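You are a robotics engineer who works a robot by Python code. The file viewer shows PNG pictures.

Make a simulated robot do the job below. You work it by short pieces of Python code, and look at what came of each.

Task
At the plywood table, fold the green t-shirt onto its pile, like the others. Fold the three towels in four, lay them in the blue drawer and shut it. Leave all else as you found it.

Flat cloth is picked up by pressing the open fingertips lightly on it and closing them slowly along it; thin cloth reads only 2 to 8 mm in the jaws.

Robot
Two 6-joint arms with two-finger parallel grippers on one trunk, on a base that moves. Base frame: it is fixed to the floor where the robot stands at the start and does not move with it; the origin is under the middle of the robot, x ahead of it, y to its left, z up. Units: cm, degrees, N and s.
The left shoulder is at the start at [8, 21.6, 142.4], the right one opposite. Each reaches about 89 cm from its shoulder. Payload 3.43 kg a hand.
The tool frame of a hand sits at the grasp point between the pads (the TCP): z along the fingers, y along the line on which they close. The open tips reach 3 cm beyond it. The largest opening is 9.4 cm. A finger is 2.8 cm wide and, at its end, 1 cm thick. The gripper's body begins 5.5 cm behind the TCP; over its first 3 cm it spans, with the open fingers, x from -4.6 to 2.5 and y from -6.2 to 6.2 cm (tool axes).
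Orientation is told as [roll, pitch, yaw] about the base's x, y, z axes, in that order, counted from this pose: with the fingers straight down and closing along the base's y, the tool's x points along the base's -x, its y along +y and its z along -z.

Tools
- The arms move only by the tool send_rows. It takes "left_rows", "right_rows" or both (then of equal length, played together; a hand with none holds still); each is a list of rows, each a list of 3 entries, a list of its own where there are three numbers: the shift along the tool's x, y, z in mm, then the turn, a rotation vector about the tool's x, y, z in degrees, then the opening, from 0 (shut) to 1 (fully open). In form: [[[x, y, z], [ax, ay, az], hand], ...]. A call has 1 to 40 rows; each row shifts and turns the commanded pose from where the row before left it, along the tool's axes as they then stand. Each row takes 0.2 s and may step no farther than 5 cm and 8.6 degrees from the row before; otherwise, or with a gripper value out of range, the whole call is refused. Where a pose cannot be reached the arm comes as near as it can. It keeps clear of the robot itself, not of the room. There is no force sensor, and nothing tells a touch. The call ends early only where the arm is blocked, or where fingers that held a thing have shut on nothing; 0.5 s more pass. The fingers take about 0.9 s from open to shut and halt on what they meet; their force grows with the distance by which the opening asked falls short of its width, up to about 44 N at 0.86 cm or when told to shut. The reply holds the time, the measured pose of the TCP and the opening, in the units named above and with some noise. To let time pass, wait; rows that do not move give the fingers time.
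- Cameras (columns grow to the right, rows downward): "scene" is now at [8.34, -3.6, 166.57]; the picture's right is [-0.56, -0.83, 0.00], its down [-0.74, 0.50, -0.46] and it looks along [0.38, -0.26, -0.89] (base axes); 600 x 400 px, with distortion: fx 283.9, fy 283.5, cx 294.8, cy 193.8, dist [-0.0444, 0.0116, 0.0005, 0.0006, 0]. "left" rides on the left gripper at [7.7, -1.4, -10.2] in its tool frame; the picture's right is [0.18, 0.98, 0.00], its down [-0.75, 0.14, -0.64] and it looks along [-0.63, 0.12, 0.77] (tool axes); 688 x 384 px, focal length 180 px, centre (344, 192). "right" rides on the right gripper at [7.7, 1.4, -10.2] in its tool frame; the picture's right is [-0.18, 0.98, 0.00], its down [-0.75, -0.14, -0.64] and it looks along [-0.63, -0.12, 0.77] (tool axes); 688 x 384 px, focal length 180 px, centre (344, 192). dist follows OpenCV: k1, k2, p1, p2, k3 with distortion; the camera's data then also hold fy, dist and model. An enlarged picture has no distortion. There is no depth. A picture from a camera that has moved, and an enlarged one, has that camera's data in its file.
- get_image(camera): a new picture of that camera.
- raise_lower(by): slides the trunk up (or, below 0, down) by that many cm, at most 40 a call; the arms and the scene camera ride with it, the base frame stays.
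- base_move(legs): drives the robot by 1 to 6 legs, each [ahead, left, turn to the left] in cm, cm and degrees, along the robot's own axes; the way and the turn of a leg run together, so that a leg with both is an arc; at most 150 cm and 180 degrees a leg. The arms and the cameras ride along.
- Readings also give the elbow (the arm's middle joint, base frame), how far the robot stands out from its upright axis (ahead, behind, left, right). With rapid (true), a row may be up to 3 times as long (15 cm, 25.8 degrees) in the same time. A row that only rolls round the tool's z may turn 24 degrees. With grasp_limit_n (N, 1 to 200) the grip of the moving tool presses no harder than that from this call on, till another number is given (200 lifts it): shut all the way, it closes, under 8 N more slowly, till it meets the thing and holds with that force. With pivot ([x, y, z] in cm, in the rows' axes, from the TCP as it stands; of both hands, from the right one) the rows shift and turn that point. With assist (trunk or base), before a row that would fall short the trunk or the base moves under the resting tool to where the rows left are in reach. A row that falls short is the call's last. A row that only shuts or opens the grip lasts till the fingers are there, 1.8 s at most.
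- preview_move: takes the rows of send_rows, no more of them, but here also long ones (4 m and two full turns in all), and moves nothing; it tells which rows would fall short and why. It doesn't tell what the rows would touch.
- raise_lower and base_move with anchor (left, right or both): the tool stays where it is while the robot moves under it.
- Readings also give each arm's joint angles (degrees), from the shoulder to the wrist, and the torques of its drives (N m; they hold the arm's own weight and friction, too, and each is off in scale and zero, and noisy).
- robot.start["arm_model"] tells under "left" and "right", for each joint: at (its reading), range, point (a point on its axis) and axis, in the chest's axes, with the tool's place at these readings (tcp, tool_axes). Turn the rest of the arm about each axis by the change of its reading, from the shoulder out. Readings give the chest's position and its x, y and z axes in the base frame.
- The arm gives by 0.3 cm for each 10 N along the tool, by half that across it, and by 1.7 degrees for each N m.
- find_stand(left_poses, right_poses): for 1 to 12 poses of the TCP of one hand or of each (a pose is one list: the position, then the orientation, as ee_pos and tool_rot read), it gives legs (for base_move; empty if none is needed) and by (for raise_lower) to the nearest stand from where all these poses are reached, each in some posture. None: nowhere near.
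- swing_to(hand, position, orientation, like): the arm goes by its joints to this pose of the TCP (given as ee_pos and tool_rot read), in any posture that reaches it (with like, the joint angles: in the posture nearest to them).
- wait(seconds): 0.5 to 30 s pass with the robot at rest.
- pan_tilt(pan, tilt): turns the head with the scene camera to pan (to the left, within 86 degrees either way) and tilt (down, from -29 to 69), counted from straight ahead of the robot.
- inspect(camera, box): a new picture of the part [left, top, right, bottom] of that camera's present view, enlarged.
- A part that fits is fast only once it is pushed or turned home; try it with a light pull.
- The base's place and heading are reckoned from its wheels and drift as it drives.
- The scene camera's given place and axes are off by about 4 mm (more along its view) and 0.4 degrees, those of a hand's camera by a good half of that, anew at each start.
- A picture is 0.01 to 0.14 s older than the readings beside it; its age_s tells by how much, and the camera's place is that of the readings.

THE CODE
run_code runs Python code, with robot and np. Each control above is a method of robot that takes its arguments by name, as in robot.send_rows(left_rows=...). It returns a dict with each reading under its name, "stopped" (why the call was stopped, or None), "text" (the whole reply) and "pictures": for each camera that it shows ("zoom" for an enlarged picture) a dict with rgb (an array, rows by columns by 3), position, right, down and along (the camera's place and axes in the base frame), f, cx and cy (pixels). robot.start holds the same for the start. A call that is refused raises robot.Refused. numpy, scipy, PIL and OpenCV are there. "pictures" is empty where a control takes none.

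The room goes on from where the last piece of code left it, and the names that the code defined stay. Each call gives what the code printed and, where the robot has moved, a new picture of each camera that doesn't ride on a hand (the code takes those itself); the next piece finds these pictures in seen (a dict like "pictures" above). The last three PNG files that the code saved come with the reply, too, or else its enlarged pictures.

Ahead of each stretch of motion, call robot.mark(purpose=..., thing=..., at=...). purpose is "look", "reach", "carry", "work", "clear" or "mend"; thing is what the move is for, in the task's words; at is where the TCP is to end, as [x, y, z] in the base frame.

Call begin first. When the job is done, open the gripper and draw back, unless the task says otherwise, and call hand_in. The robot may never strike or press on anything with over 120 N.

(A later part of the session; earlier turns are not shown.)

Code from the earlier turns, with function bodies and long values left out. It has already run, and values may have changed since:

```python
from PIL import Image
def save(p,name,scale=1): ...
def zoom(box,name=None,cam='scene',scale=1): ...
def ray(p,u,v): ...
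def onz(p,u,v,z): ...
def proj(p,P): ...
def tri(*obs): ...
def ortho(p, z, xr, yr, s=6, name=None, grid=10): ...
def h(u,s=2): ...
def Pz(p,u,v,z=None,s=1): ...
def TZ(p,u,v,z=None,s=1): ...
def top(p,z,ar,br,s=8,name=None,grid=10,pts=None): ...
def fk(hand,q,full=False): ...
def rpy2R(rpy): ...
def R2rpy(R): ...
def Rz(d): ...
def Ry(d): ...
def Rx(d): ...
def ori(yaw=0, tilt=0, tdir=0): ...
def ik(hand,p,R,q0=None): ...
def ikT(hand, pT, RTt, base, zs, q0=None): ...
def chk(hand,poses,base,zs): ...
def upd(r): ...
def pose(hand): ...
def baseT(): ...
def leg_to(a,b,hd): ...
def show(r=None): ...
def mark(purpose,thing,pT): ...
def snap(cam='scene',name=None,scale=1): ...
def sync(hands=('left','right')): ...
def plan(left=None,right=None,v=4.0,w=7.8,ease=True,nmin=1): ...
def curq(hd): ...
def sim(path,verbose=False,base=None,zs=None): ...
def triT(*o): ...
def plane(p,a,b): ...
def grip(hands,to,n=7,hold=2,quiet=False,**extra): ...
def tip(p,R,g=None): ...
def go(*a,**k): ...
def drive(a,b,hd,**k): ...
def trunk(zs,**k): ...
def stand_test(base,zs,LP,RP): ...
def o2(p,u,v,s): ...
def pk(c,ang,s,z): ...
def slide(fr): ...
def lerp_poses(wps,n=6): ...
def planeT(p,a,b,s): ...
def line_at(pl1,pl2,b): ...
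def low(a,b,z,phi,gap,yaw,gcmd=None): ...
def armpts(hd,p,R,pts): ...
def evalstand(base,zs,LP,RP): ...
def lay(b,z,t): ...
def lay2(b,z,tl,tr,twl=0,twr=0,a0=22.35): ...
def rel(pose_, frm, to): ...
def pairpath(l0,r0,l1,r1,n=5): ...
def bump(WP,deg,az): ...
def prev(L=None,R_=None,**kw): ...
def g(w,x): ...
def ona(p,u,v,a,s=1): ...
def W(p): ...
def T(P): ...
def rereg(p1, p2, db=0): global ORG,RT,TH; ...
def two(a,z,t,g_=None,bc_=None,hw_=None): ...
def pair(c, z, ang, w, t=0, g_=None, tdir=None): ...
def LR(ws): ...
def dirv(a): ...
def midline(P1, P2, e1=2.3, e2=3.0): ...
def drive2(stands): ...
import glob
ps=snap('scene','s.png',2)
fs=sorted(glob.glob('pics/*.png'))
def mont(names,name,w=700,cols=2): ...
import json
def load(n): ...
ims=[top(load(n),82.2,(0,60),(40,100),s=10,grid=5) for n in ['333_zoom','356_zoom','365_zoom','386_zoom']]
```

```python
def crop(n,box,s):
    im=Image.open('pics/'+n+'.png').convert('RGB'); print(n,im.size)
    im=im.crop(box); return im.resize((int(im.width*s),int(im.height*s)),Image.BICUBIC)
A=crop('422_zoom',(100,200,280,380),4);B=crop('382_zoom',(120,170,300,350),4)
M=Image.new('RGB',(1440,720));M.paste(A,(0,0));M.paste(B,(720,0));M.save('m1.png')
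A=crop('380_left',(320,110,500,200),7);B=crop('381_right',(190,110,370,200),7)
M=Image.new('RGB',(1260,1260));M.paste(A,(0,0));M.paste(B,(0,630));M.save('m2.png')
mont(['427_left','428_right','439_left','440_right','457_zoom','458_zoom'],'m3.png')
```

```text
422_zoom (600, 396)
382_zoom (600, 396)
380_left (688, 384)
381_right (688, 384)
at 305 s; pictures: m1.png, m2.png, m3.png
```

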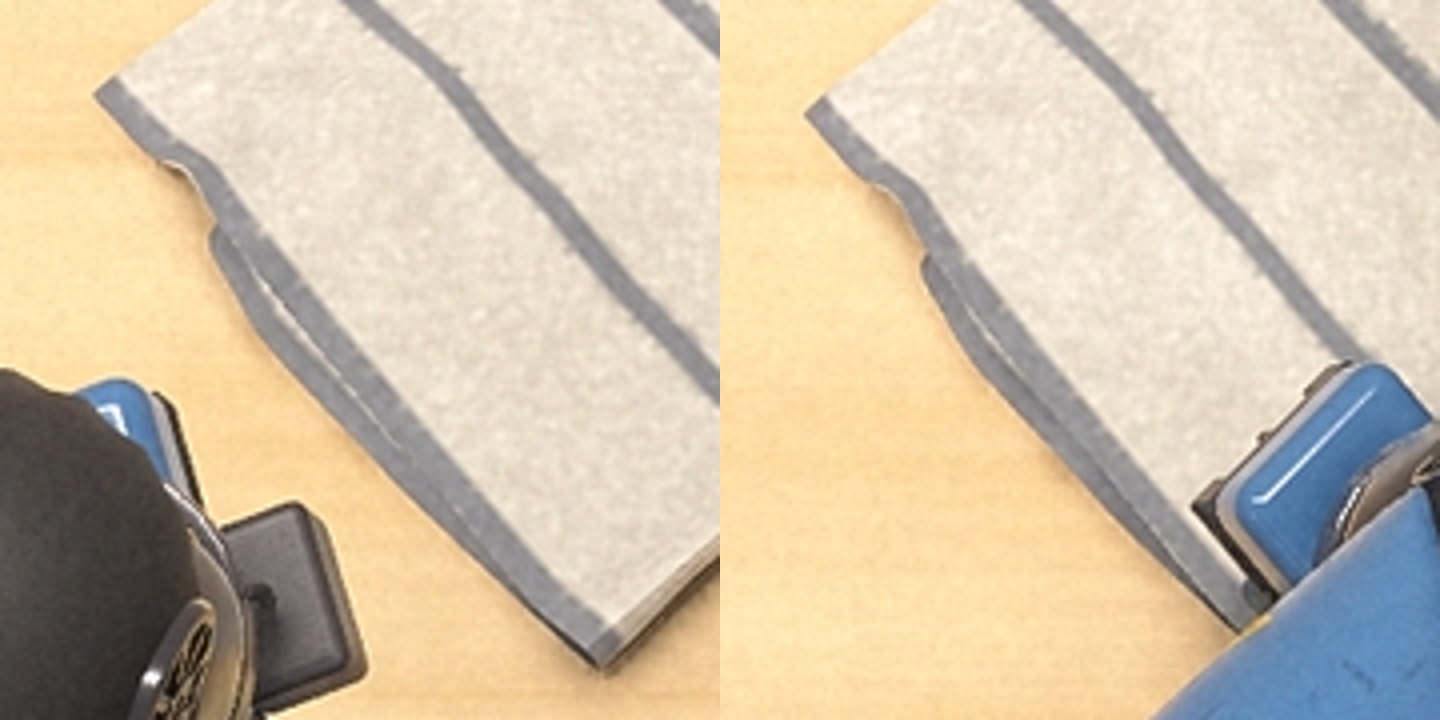

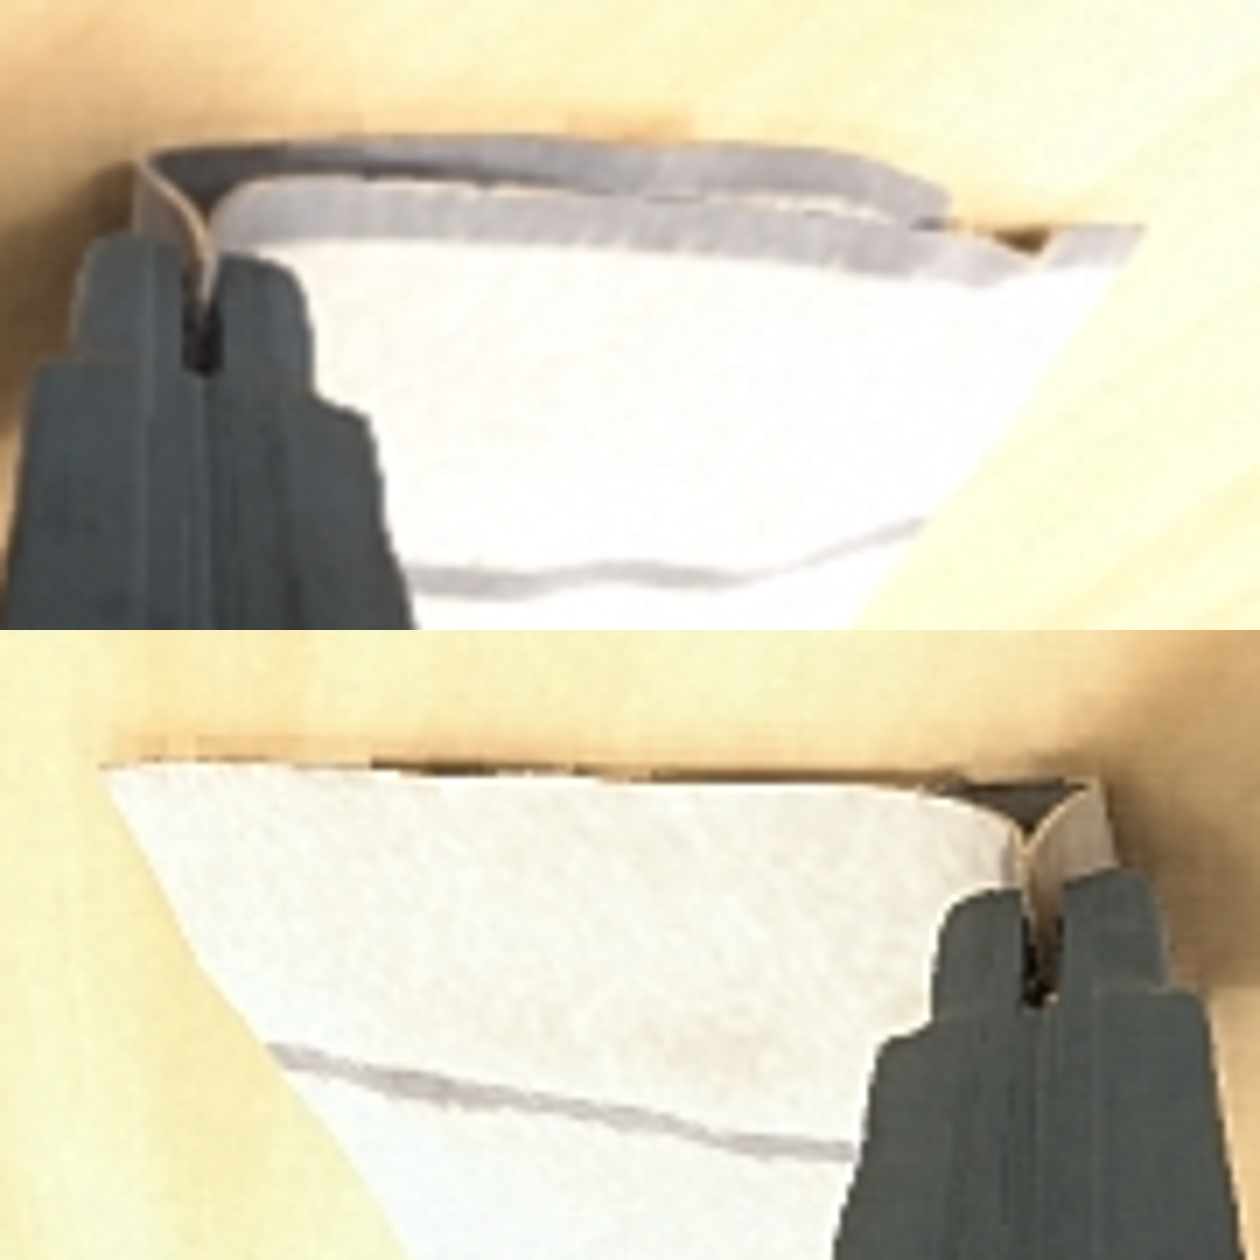

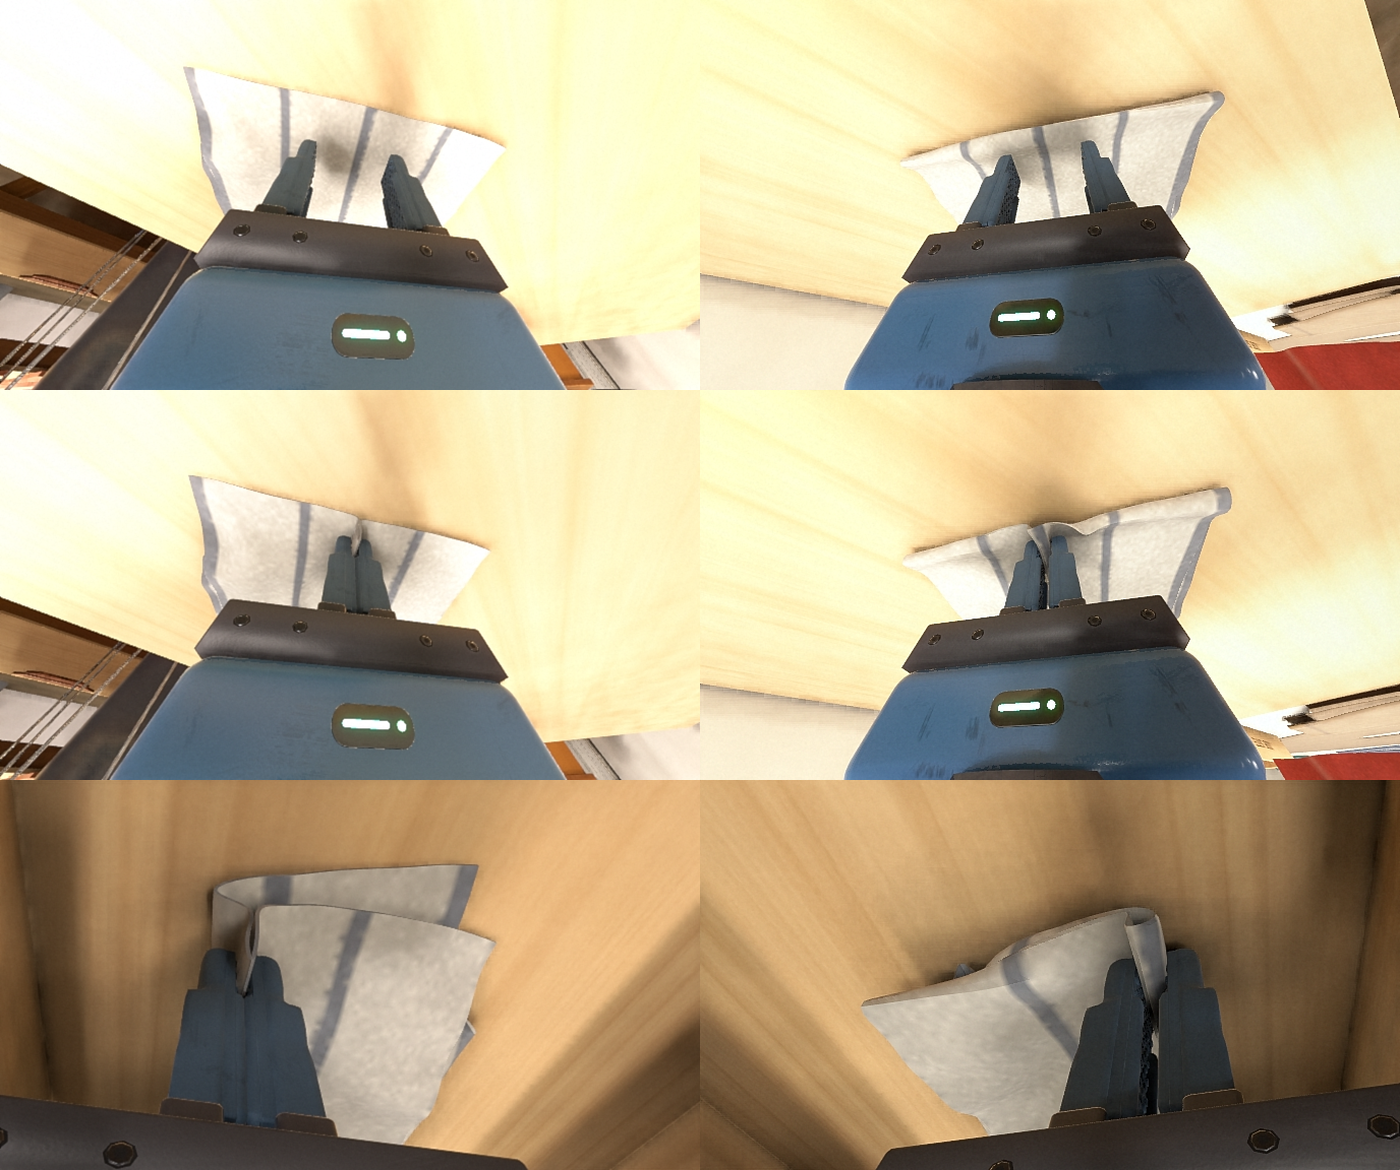

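```python
zs_=zoom([255,255,345,315],'z1.png',scale=2)
zr=zoom([280,105,400,172],'z2.png',cam='right',scale=2)
zl=zoom([280,150,420,228],'z3.png',cam='left',scale=2)
for p in (zs_,zr,zl): print(T(p['position']).round(1),p['rgb'].shape)
```

```text
[-48.9  -7.3 165.8] (396, 600, 3)
[-22.7 -30.5  98.8] (384, 688, 3)
[-22.7  12.5  98.6] (384, 688, 3)
at 305 s; pictures: z1.png, z2.png, z3.png
```

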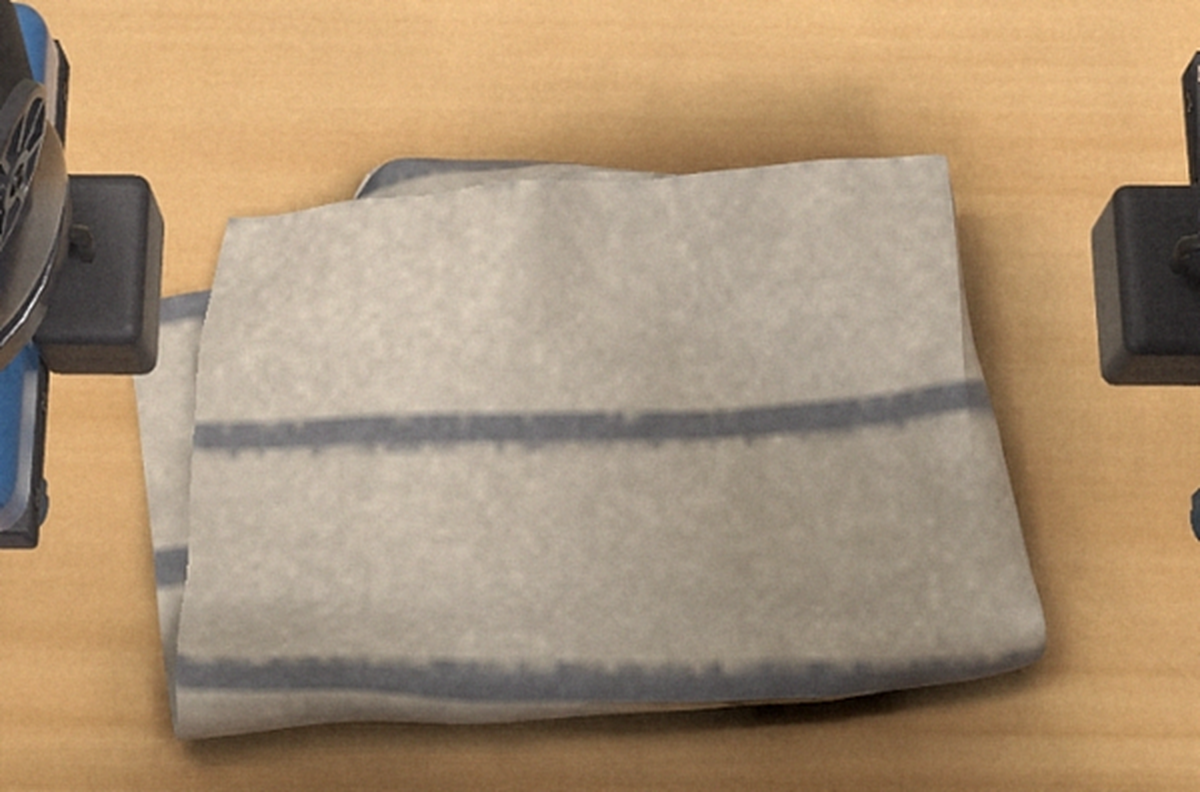

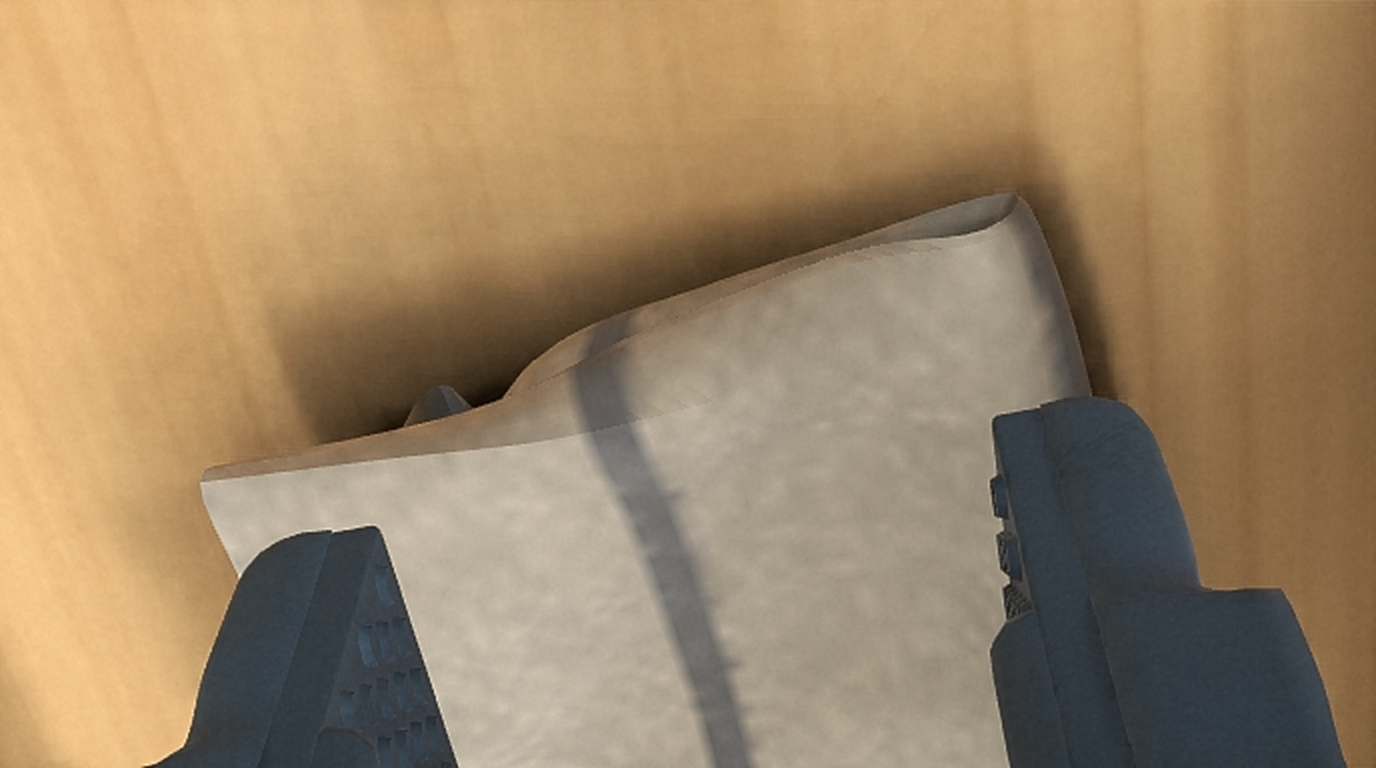

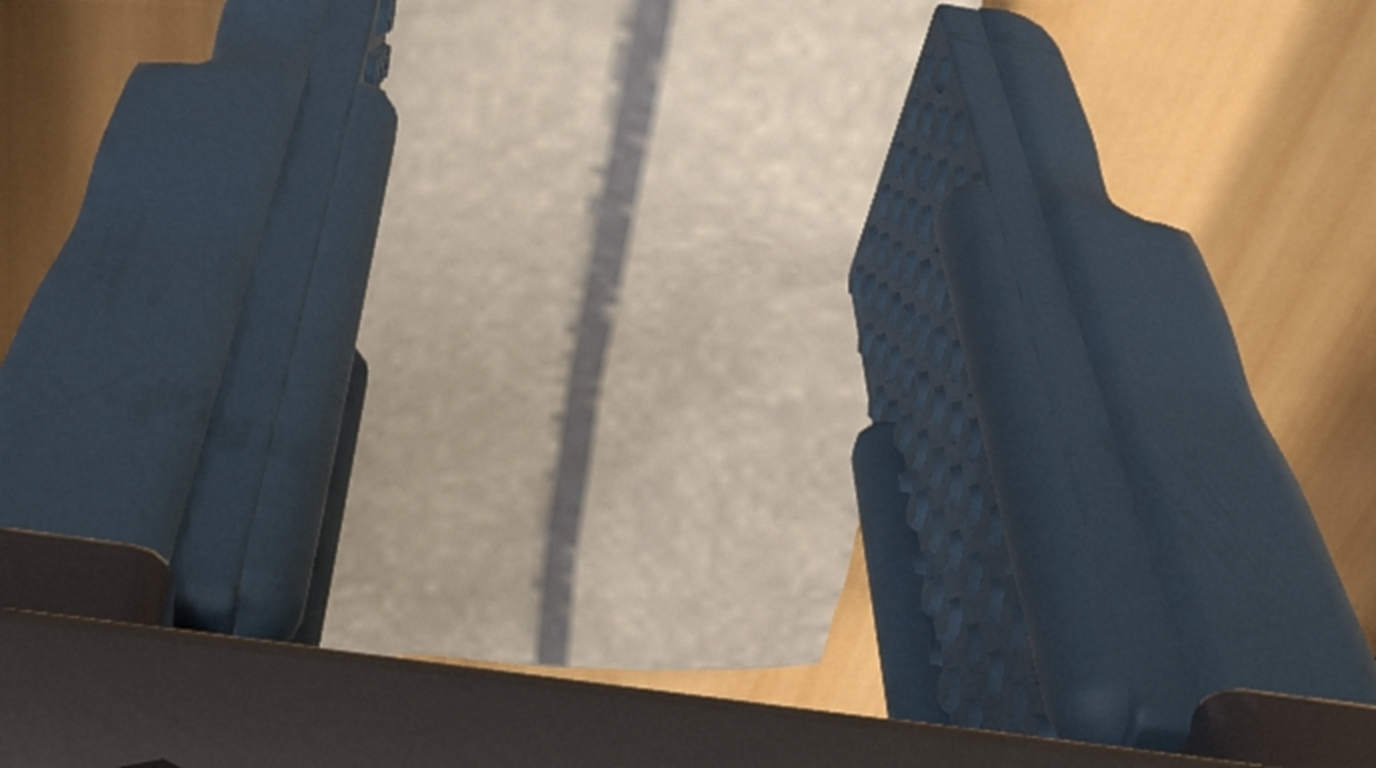

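```python
print('top corner', triT(o2(zr,203,481,2),o2(zl,822,662,2)), triT(o2(zr,203,481,2),o2(zl,822,662,2),o2(zs_,945,155,2)))
print('crest right', triT(o2(zr,1015,195,2),o2(zs_,1045,650,2)))
print('stripe at spine', triT(o2(zr,620,320,2),o2(zs_,985,393,2)))
print('stripe at spine top', triT(o2(zr,615,428,2),o2(zl,555,655,2)))
print('bottom corner', TZ(zr,440,388,69.3,2),TZ(zr,440,388,70.3,2))
z458=load('458_zoom'); print(z458['rgb'].shape, T(z458['position']))
print('bottom corner tri', triT(o2(zr,440,388,2),(z458,262*688/700,184*688/700)))
print('top corner tri', triT(o2(zr,203,481,2),(z458,163*688/700,222*688/700)))
top(zs_,70.5,(-28,-2),(-26,8),s=30,name='t1.png',grid=2)
```

```text
top corner (array([ -7.58, -18.13,  72.17]), [0.04, 0.04]) (array([ -7.79, -18.02,  72.13]), [0.19, 0.23, 0.4])
crest right (array([-19.97, -19.92,  69.15]), [0.22, 0.22])
stripe at spine (array([-13.76, -18.84,  69.6 ]), [0.03, 0.03])
stripe at spine top (array([-14.05, -18.18,  71.87]), [0.01, 0.01])
bottom corner [-10.6 -18.   69.3] [-11.  -18.4  70.3]
(384, 688, 3) [-21.74572741 -24.48296568  84.16      ]
bottom corner tri (array([-10.8 , -18.24,  69.88]), [0.03, 0.03])
top corner tri (array([ -7.52, -18.1 ,  71.94]), [0.06, 0.06])
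at 305 s; pictures: t1.png
```

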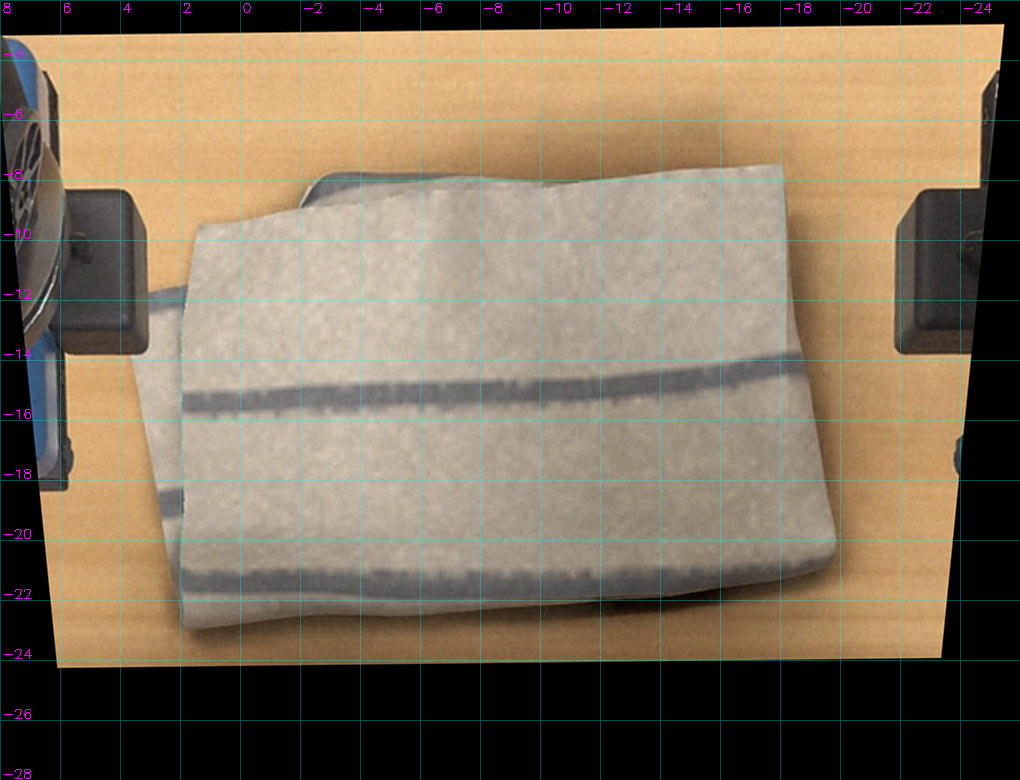

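```python
for hd in ('left','right'): print([j['range'] for j in robot.start['arm_model'][hd]['joints']] if 'joints' in robot.start['arm_model'][hd] else robot.start['arm_model'][hd])
b0=baseT()
for zs in (128,134,140):
  for yaw in (-180,-160,-140):
    for t in (15,25):
        w=tip((-8.8,-17,70.6),ori(yaw,t)); q,e,pts=ikT('left',w[0],w[1],b0,zs,curq('left'))
        w=tip((-12,-17,69),ori(-yaw,t)); q2,e2,pts=ikT('right',w[0],w[1],b0,zs,curq('right'))
        print(zs,yaw,t,'L %.1f'%e,q.round(0),'R %.1f'%e2,q2.round(0))
```

```text
{'at': [-39.35, 6.82, 0.0, 95.72, 0.02, -102.53, 39.38], 'range': [[-107.0, 107.0], [-66.0, 124.0], [0.0, 0.0], [2.0, 147.0], [-164.0, 164.0], [-115.0, 115.0], [-172.0, 172.0]], 'point': [[7.98, 21.57, 10.21], [7.98, 21.57, 0.02], [8.98, 20.75, -10.78], [14.16, 16.51, -35.53], [22.45, 9.71, -36.93], [38.75, -3.66, -32.24], [38.75, -3.66, -39.24]], 'axis': [[-0.0001, 0.0001, 1.0], [-0.6341, -0.7732, 0.0], [0.0, 0.0, 0.0], [-0.6341, -0.7732, 0.0], [-0.7548, 0.619, -0.2173], [-0.6342, -0.7732, 0.0002], [-0.0001, 0.0004, 1.0]], 'slides': [False, False, False, False, False, False, False], 'tcp': [38.75, -3.66, -52.74], 'tool_axes': [[-1.0, -0.0005, -0.0001], [-0.0005, 1.0, -0.0004], [0.0001, -0.0004, -1.0]]}
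{'at': [47.12, -9.66, 0.0, 123.66, 0.09, -113.85, -47.0], 'range': [[-107.0, 107.0], [-66.0, 124.0], [0.0, 0.0], [2.0, 147.0], [-164.0, 164.0], [-115.0, 115.0], [-172.0, 172.0]], 'point': [[7.98, -21.55, 10.21], [7.98, -21.55, 0.02], [6.74, -20.22, -10.7], [6.33, -19.77, -36.33], [13.67, -27.68, -35.57], [27.1, -42.13, -26.79], [27.12, -42.14, -33.79]], 'axis': [[0.0001, -0.0001, -1.0], [-0.7327, -0.6805, 0.0], [0.0, 0.0, 0.0], [-0.7327, -0.6805, 0.0], [0.6216, -0.6694, 0.4069], [-0.7323, -0.681, -0.0015], [0.0031, -0.0011, -1.0]], 'slides': [False, False, False, False, False, False, False], 'tcp': [27.16, -42.15, -47.29], 'tool_axes': [[-1.0, 0.0014, -0.0031], [0.0014, 1.0, -0.001], [0.0031, -0.0011, -1.0]]}
128 -180 15 L 0.0 [ -41.   21.   72.  -10.  -81. -139.] R 0.0 [ -19.   -1.   97.   -5.  -82. -161.]
128 -180 25 L 0.0 [ -44.   16.   76.  -18.  -75. -134.] R 0.0 [ -21.   -6.  101.   -9.  -71. -157.]
128 -160 15 L 0.0 [ -41.   21.   72.  -10.  -81. -119.] R 0.0 [ -19.   -1.   97.   -5.  -82. -141.]
128 -160 25 L 0.0 [ -44.   16.   76.  -18.  -75. -114.] R 0.0 [ -21.   -6.  101.   -9.  -71. -137.]
128 -140 15 L 0.0 [-41.  21.  72. -10. -81. -99.] R 0.0 [ -19.   -1.   97.   -5.  -82. -121.]
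128 -140 25 L 0.0 [-44.  16.  76. -18. -75. -94.] R 0.0 [ -21.   -6.  101.   -9.  -71. -117.]
134 -180 15 L 0.0 [ -41.   23.   57.  -10.  -69. -137.] R 0.0 [ -19.    0.   86.   -5.  -72. -160.]
134 -180 25 L 0.0 [ -44.   18.   63.  -19.  -63. -130.] R 0.0 [ -21.   -5.   89.  -10.  -60. -155.]
134 -160 15 L 0.0 [ -41.   23.   57.  -10.  -69. -117.] R 0.0 [ -19.    0.   86.   -5.  -72. -140.]
134 -160 25 L 0.0 [ -44.   18.   63.  -19.  -63. -110.] R 0.0 [ -21.   -5.   89.  -10.  -60. -135.]
134 -140 15 L 0.0 [-41.  23.  57. -10. -69. -97.] R 0.0 [ -19.    0.   86.   -5.  -72. -120.]
134 -140 25 L 0.0 [-44.  18.  63. -19. -63. -90.] R 0.0 [ -21.   -5.   89.  -10.  -60. -115.]
140 -180 15 L 0.0 [ -41.   30.   34.  -12.  -53. -133.] R 0.0 [ -19.    3.   71.   -6.  -60. -159.]
140 -180 25 L 0.0 [ -44.   24.   42.  -23.  -49. -124.] R 0.0 [ -21.   -2.   74.  -12.  -49. -152.]
140 -160 15 L 0.0 [ -41.   30.   34.  -12.  -53. -113.] R 0.0 [ -19.    3.   71.   -6.  -60. -139.]
140 -160 25 L 0.0 [ -44.   24.   41.  -23.  -49. -104.] R 0.0 [ -21.   -2.   74.  -12.  -49. -132.]
140 -140 15 L 0.0 [-41.  30.  34. -12. -53. -93.] R 0.0 [ -19.    3.   71.   -6.  -60. -119.]
140 -140 25 L 0.0 [-44.  24.  41. -23. -49. -84.] R 0.0 [ -21.   -2.   74.  -12.  -49. -112.]
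at 305 s; pictures: none, as the robot has not moved
```

```python
ez=zoom([200,225,400,245],None)
print([TZ(ps,u,v,82,2) for u,v in ((480,466),(760,470))])
L=[tip((-12,-8,83),ori(-135,15),4.5),tip((-8.4,-17.1,75.5),ori(-178,20),4.5)]
R=[tip((-18,-33,87),ori(120,12),4.5),tip((-16,-38,87),ori(150,15),4.5)]
go(L,R,dry=True)
print(evalstand(baseT(),140.3,L+[tip((-8.3,-17.1,70),ori(-178,20))],R+[R[-1]])[:2])
```

```text
[array([-0.6, 11.9, 82. ]), array([ -0.9, -35.4,  82. ])]
left rows 13 worst 0.00 qmin [ -42.   -8.   55.  -15.  -96. -131.] qmax [-19.  22. 114.  -3. -63. -72.] max dq 7.0 elbow zmin 104 amax -39
right rows 13 worst 0.00 qmin [ -11.  -11.  114.   -2.  -96. -167.] qmax [ 18.  -7. 118.   5. -93. -79.] max dq 9.0 elbow zmin 104 amax -52
arm-arm axis distance min 21.1
preview: every row is in reach
(np.float64(0.0), np.float64(9.8))
at 305 s; pictures: scene, 475_zoom.png
```

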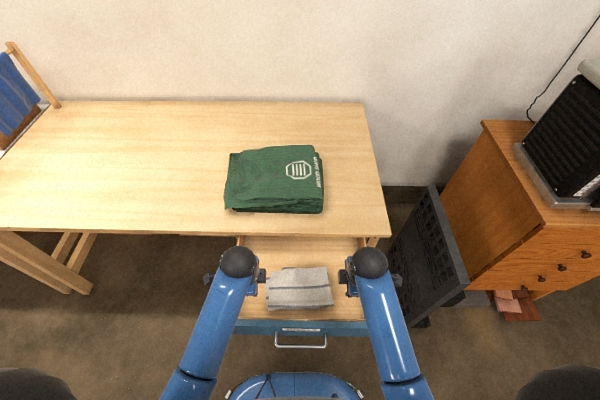

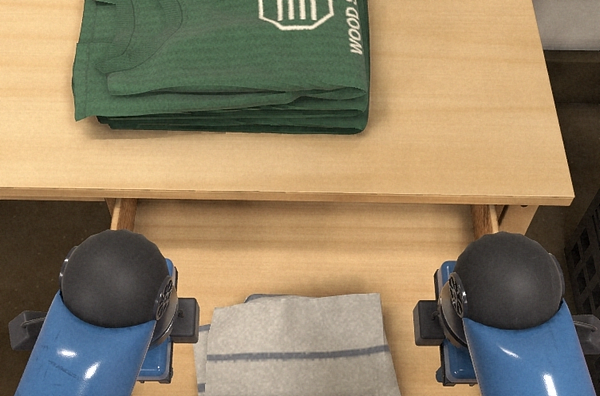

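```python
R=[tip((-18,-32,87),ori(115,12),4.5),tip((-16,-36,87),ori(135,15),4.5)]
mark('mend','grey towel',L[-1][0])
go(L,R)
zl=zoom([250,90,450,202],'z1.png',cam='left',scale=2)
zr=snap('right','z2.png',2)
```

```text
left at [ -9.5  -17.17  78.3 ] off [-0.08 -0.07 -0.02] rot off 0.1 gap 4.47 tq [1.25, 16.66, 0.66, 6.56, -0.23, 0.35, 0.08]
right at [-16.96 -35.98  89.91] off [-0.18  0.02  0.01] rot off 0.2 gap 4.53 tq [-0.2, 6.31, 0.23, 9.79, 0.02, 0.54, 0.0]
at 308 s; pictures: scene, z1.png, z2.png
```

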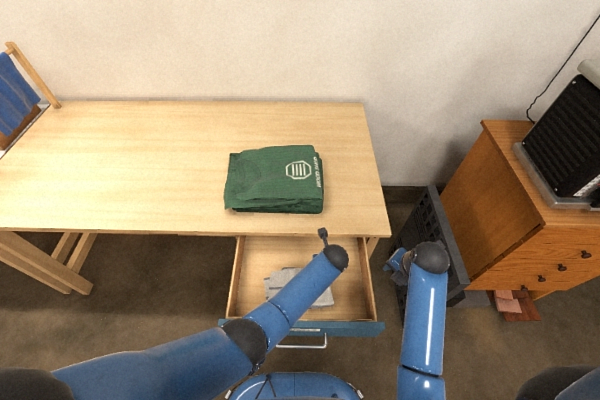

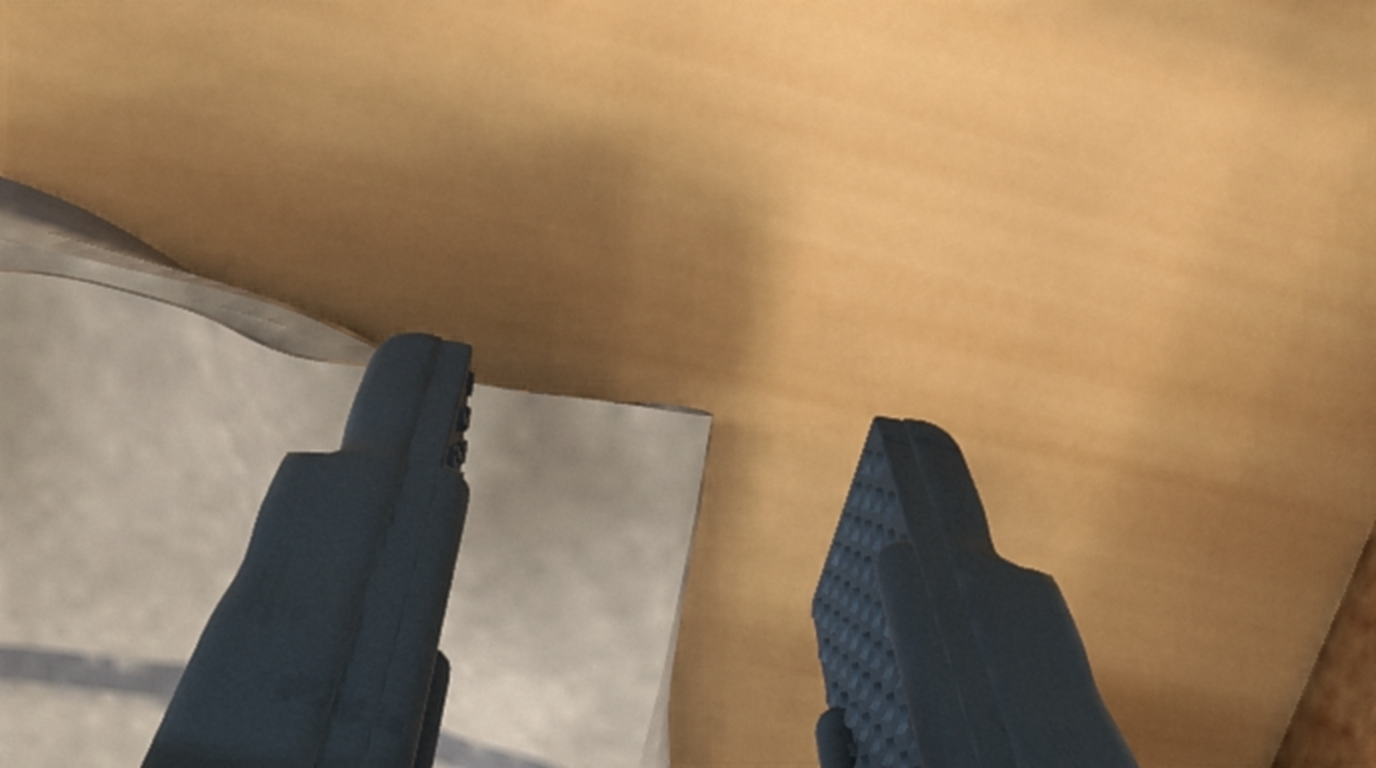

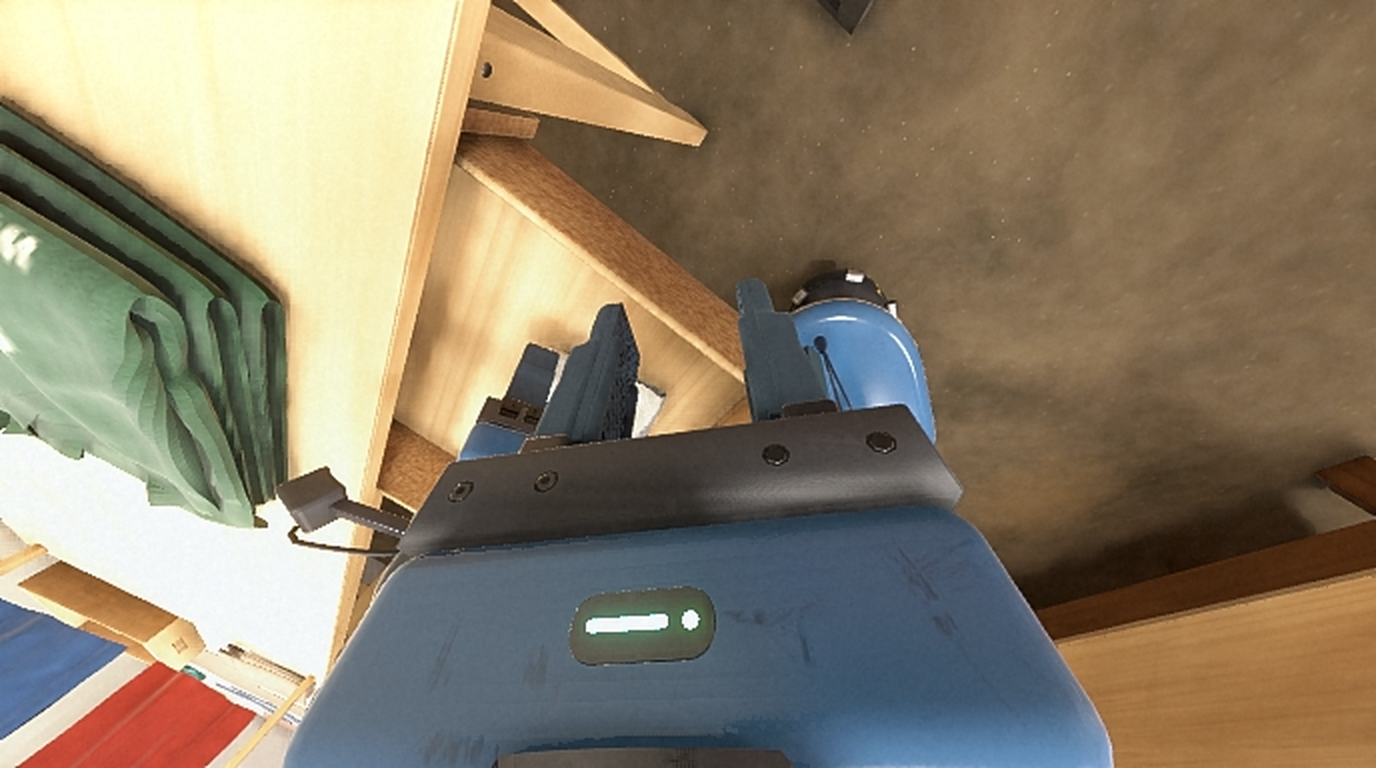

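```python
print(TZ(zl,711,416,72.1,2))
w=tip((-8.4,-17.1,70.1),ori(-178,20),4.5)
mark('mend','grey towel',w[0])
go([w],None,v=2.5)
grip(['left'],0,n=8,hold=1)
zl=zoom([250,90,450,202],'z1.png',cam='left',scale=2)
```

```text
[ -7.7 -18.3  72.1]
left at [ -9.48 -17.17  73.17] off [-0.06 -0.07  0.25] rot off 0.2 gap 4.5 tq [0.03, 15.31, 0.59, 3.49, 0.17, 0.17, 0.24]
{'left': (0.65, array([-0.03, -0.08,  0.24]))} t 321.8
at 322 s; pictures: scene, z1.png
```

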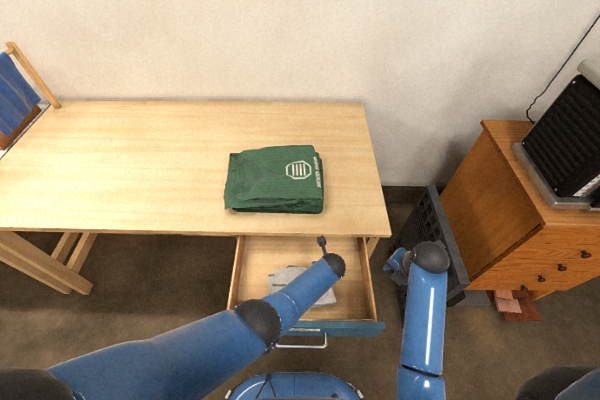

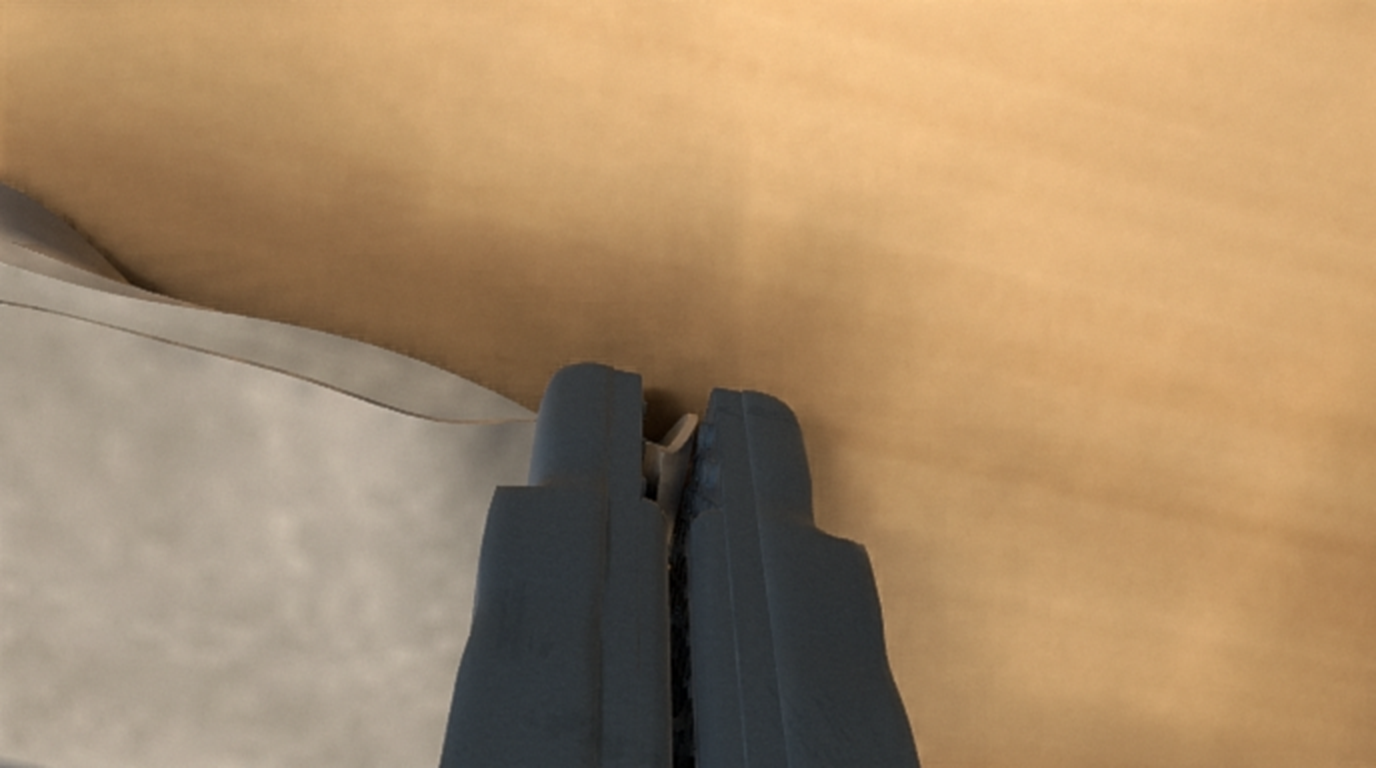

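```python
L=[tip((-10,-15.5,75),ori(-172,20)),tip((-13,-10.5,78),ori(-155,18))]
mark('mend','grey towel',L[-1][0])
go(L,None,v=2.5)
zl=zoom([220,70,480,216],'z1.png',cam='left',scale=2)
zs_=zoom([245,240,365,320],'z2.png',scale=2)
zr=zoom([230,130,400,225],'z3.png',cam='right',scale=2)
```

```text
left at [-14.   -10.53  80.9 ] off [-0.08 -0.03  0.05] rot off 0.1 gap 0.65 tq [1.05, 11.9, 0.47, 7.01, -0.17, 0.32, 0.19]
at 324 s; pictures: scene, z1.png, z2.png, z3.png
```

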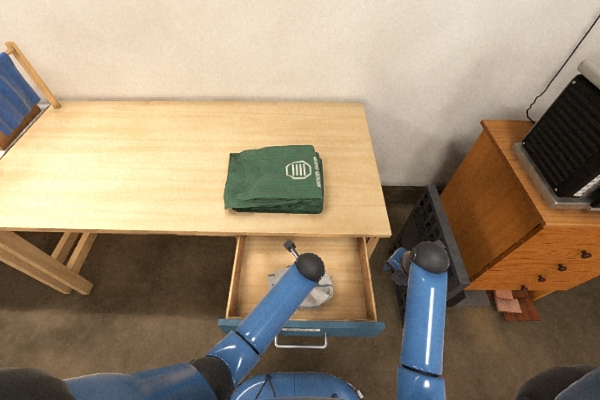

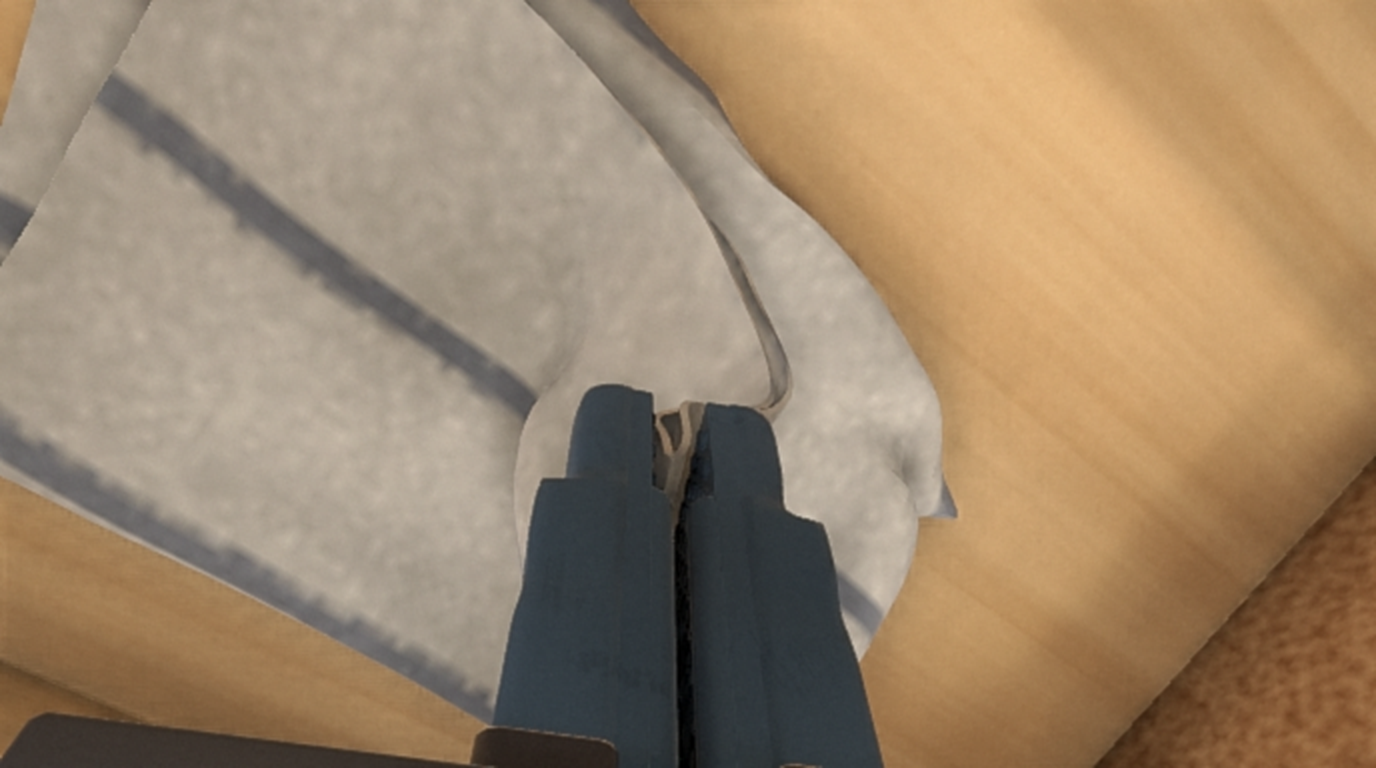

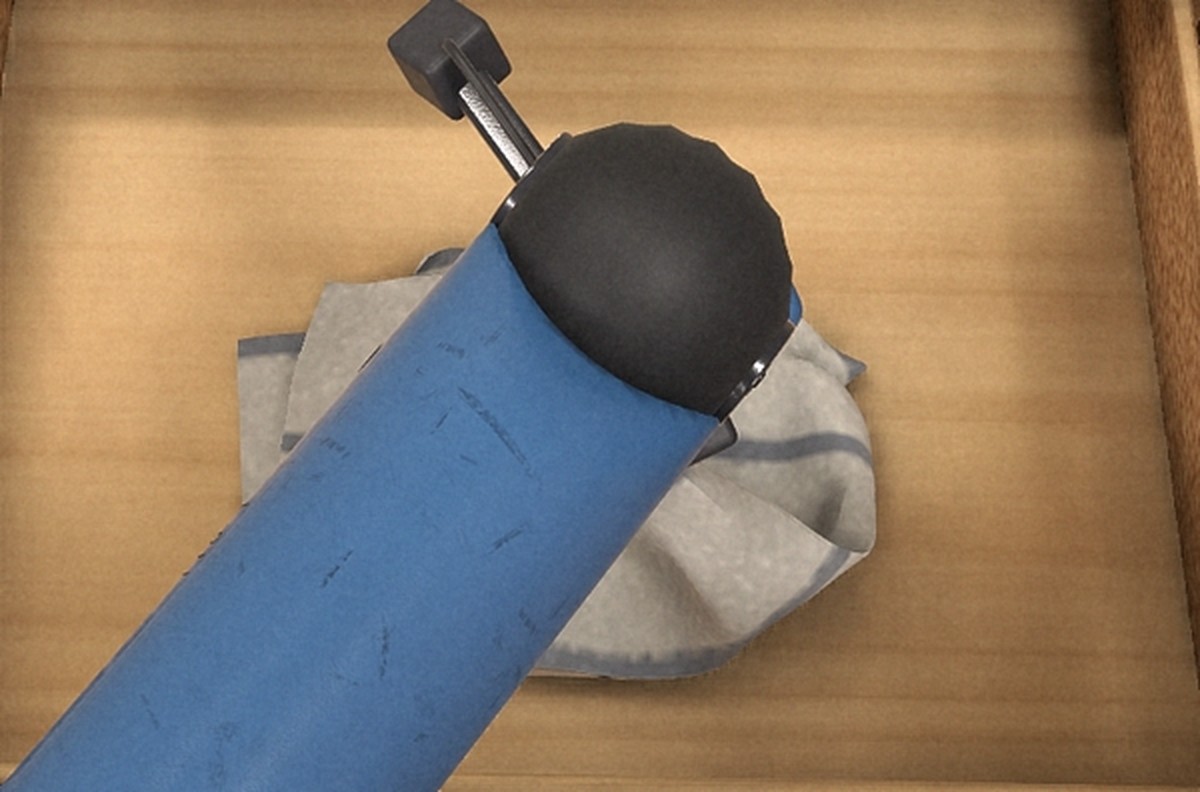

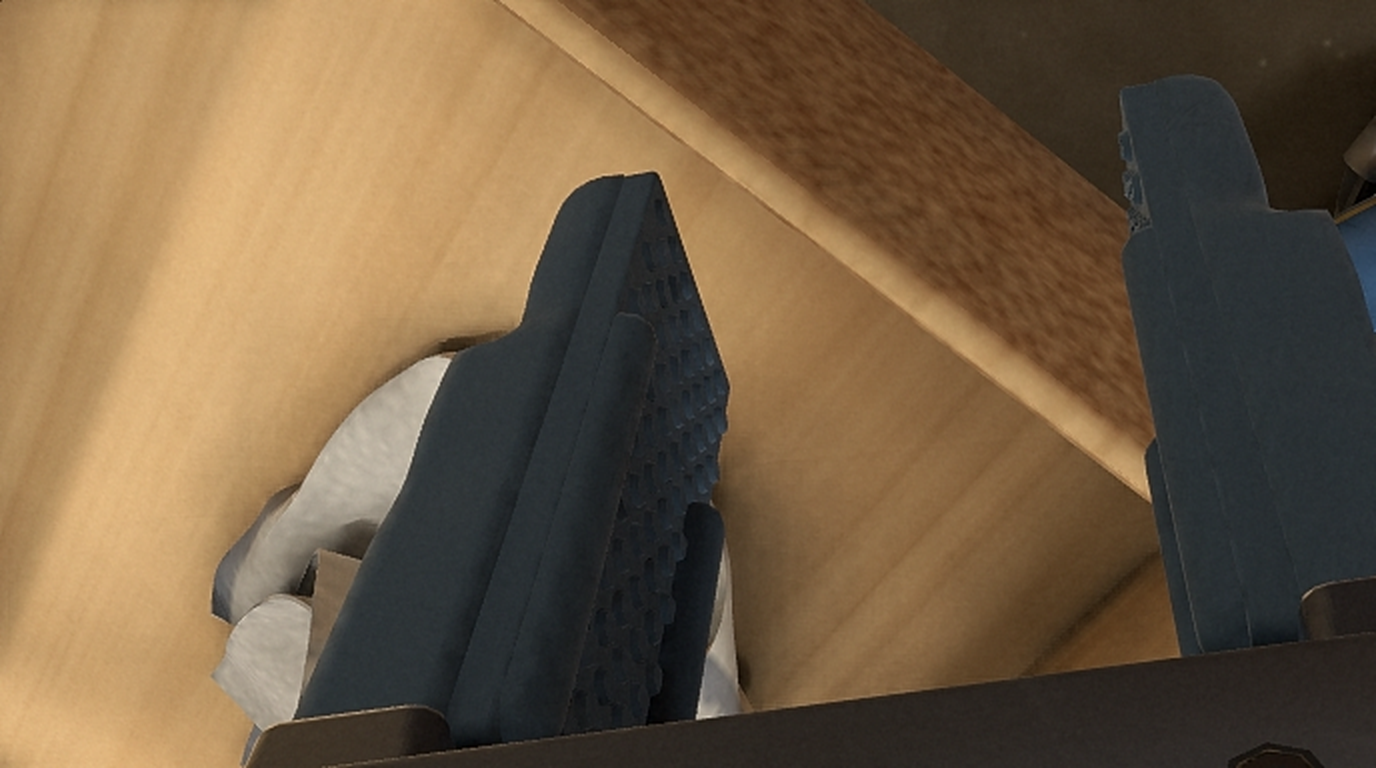

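```python
print(triT(o2(zl,957,516,2),o2(zs_,866,368,2)), 'stripe',TZ(zs_,868,452,70.3,2),'crest',TZ(zs_,868,552,71,2))
L=[tip((-17,-8,82),Rx(-6)@ori(-145,16)),tip((-20,-5,86),Rx(-12)@ori(-135,15))]
R=[tip((-14,-28,84),Rx(5)@ori(150,18),5),tip((-12.5,-19,76),Rx(10)@ori(165,20),5)]
print((Rx(10)@ori(165,20))[:,2])
go(L,R,dry=True)
print(evalstand(baseT(),140.3,L+[L[-1]],R+[tip((-13,-17,70),Rx(5)@ori(170,20))]))
```

```text
(array([-10.87, -20.14,  70.06]), [0.4, 0.4]) stripe [-14.3 -19.7  70.3] crest [-18.  -19.4  71. ]
[ 0.34202014  0.16317591 -0.92541658]
left rows 7 worst 0.00 qmin [ -39.   -9.   81.  -12.  -85. -115.] qmax [ -31.    8.  114.    2.  -75. -103.] max dq 8.0 elbow zmin 104 amax -45
right rows 7 worst 0.00 qmin [ -10.   -9.   92.    4.  -92. -154.] qmax [  15.   -6.  115.    6.  -64. -149.] max dq 6.0 elbow zmin 104 amax -51
arm-arm axis distance min 17.2
preview: every row is in reach
(np.float64(0.0), np.float64(6.6), [array([ -36.,   -2.,   99.,   -5.,  -81., -108.,    3.,   -9.,  110.,
          6.,  -83., -152.]), array([ -31.,   -9.,  114.,    2.,  -85., -103.,  -10.,   -6.,   92.,
          6.,  -64., -154.]), array([ -31.,   -9.,  114.,    2.,  -85., -103.,  -17.,   -3.,   77.,
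         -2.,  -54., -151.])])
at 324 s; pictures: scene
```

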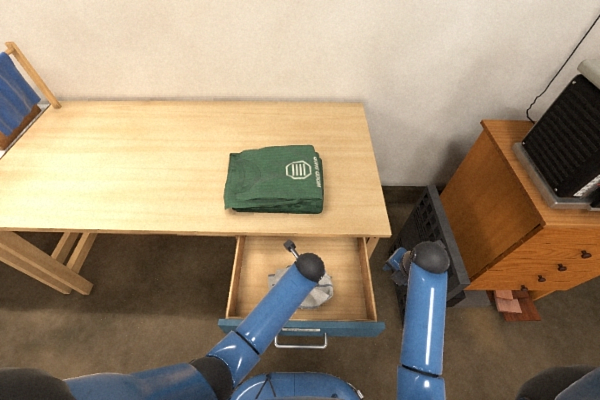

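```python
R=[tip((-14,-28,84),Rx(5)@ori(150,18),5),tip((-12.5,-20,77),Rx(10)@ori(165,20),5)]
mark('mend','grey towel',R[-1][0])
go(L,R,v=2.8)
zl=snap('left','z1.png',2)
zs_=zoom([245,240,365,320],'z2.png',scale=2)
zr=zoom([220,70,480,216],'z3.png',cam='right',scale=2)
```

```text
left at [-20.89  -4.39  88.83] off [-0.11  0.01 -0.  ] rot off 0.2 gap 0.65 tq [0.48, 7.86, 0.63, 6.85, -0.06, 0.33, 0.1]
right at [-13.65 -20.38  79.8 ] off [-0.13  0.11  0.02] rot off 0.3 gap 4.83 tq [0.81, 6.82, 0.28, 10.06, 0.14, 0.53, -0.12]
at 326 s; pictures: scene, z1.png, z2.png, z3.png
```

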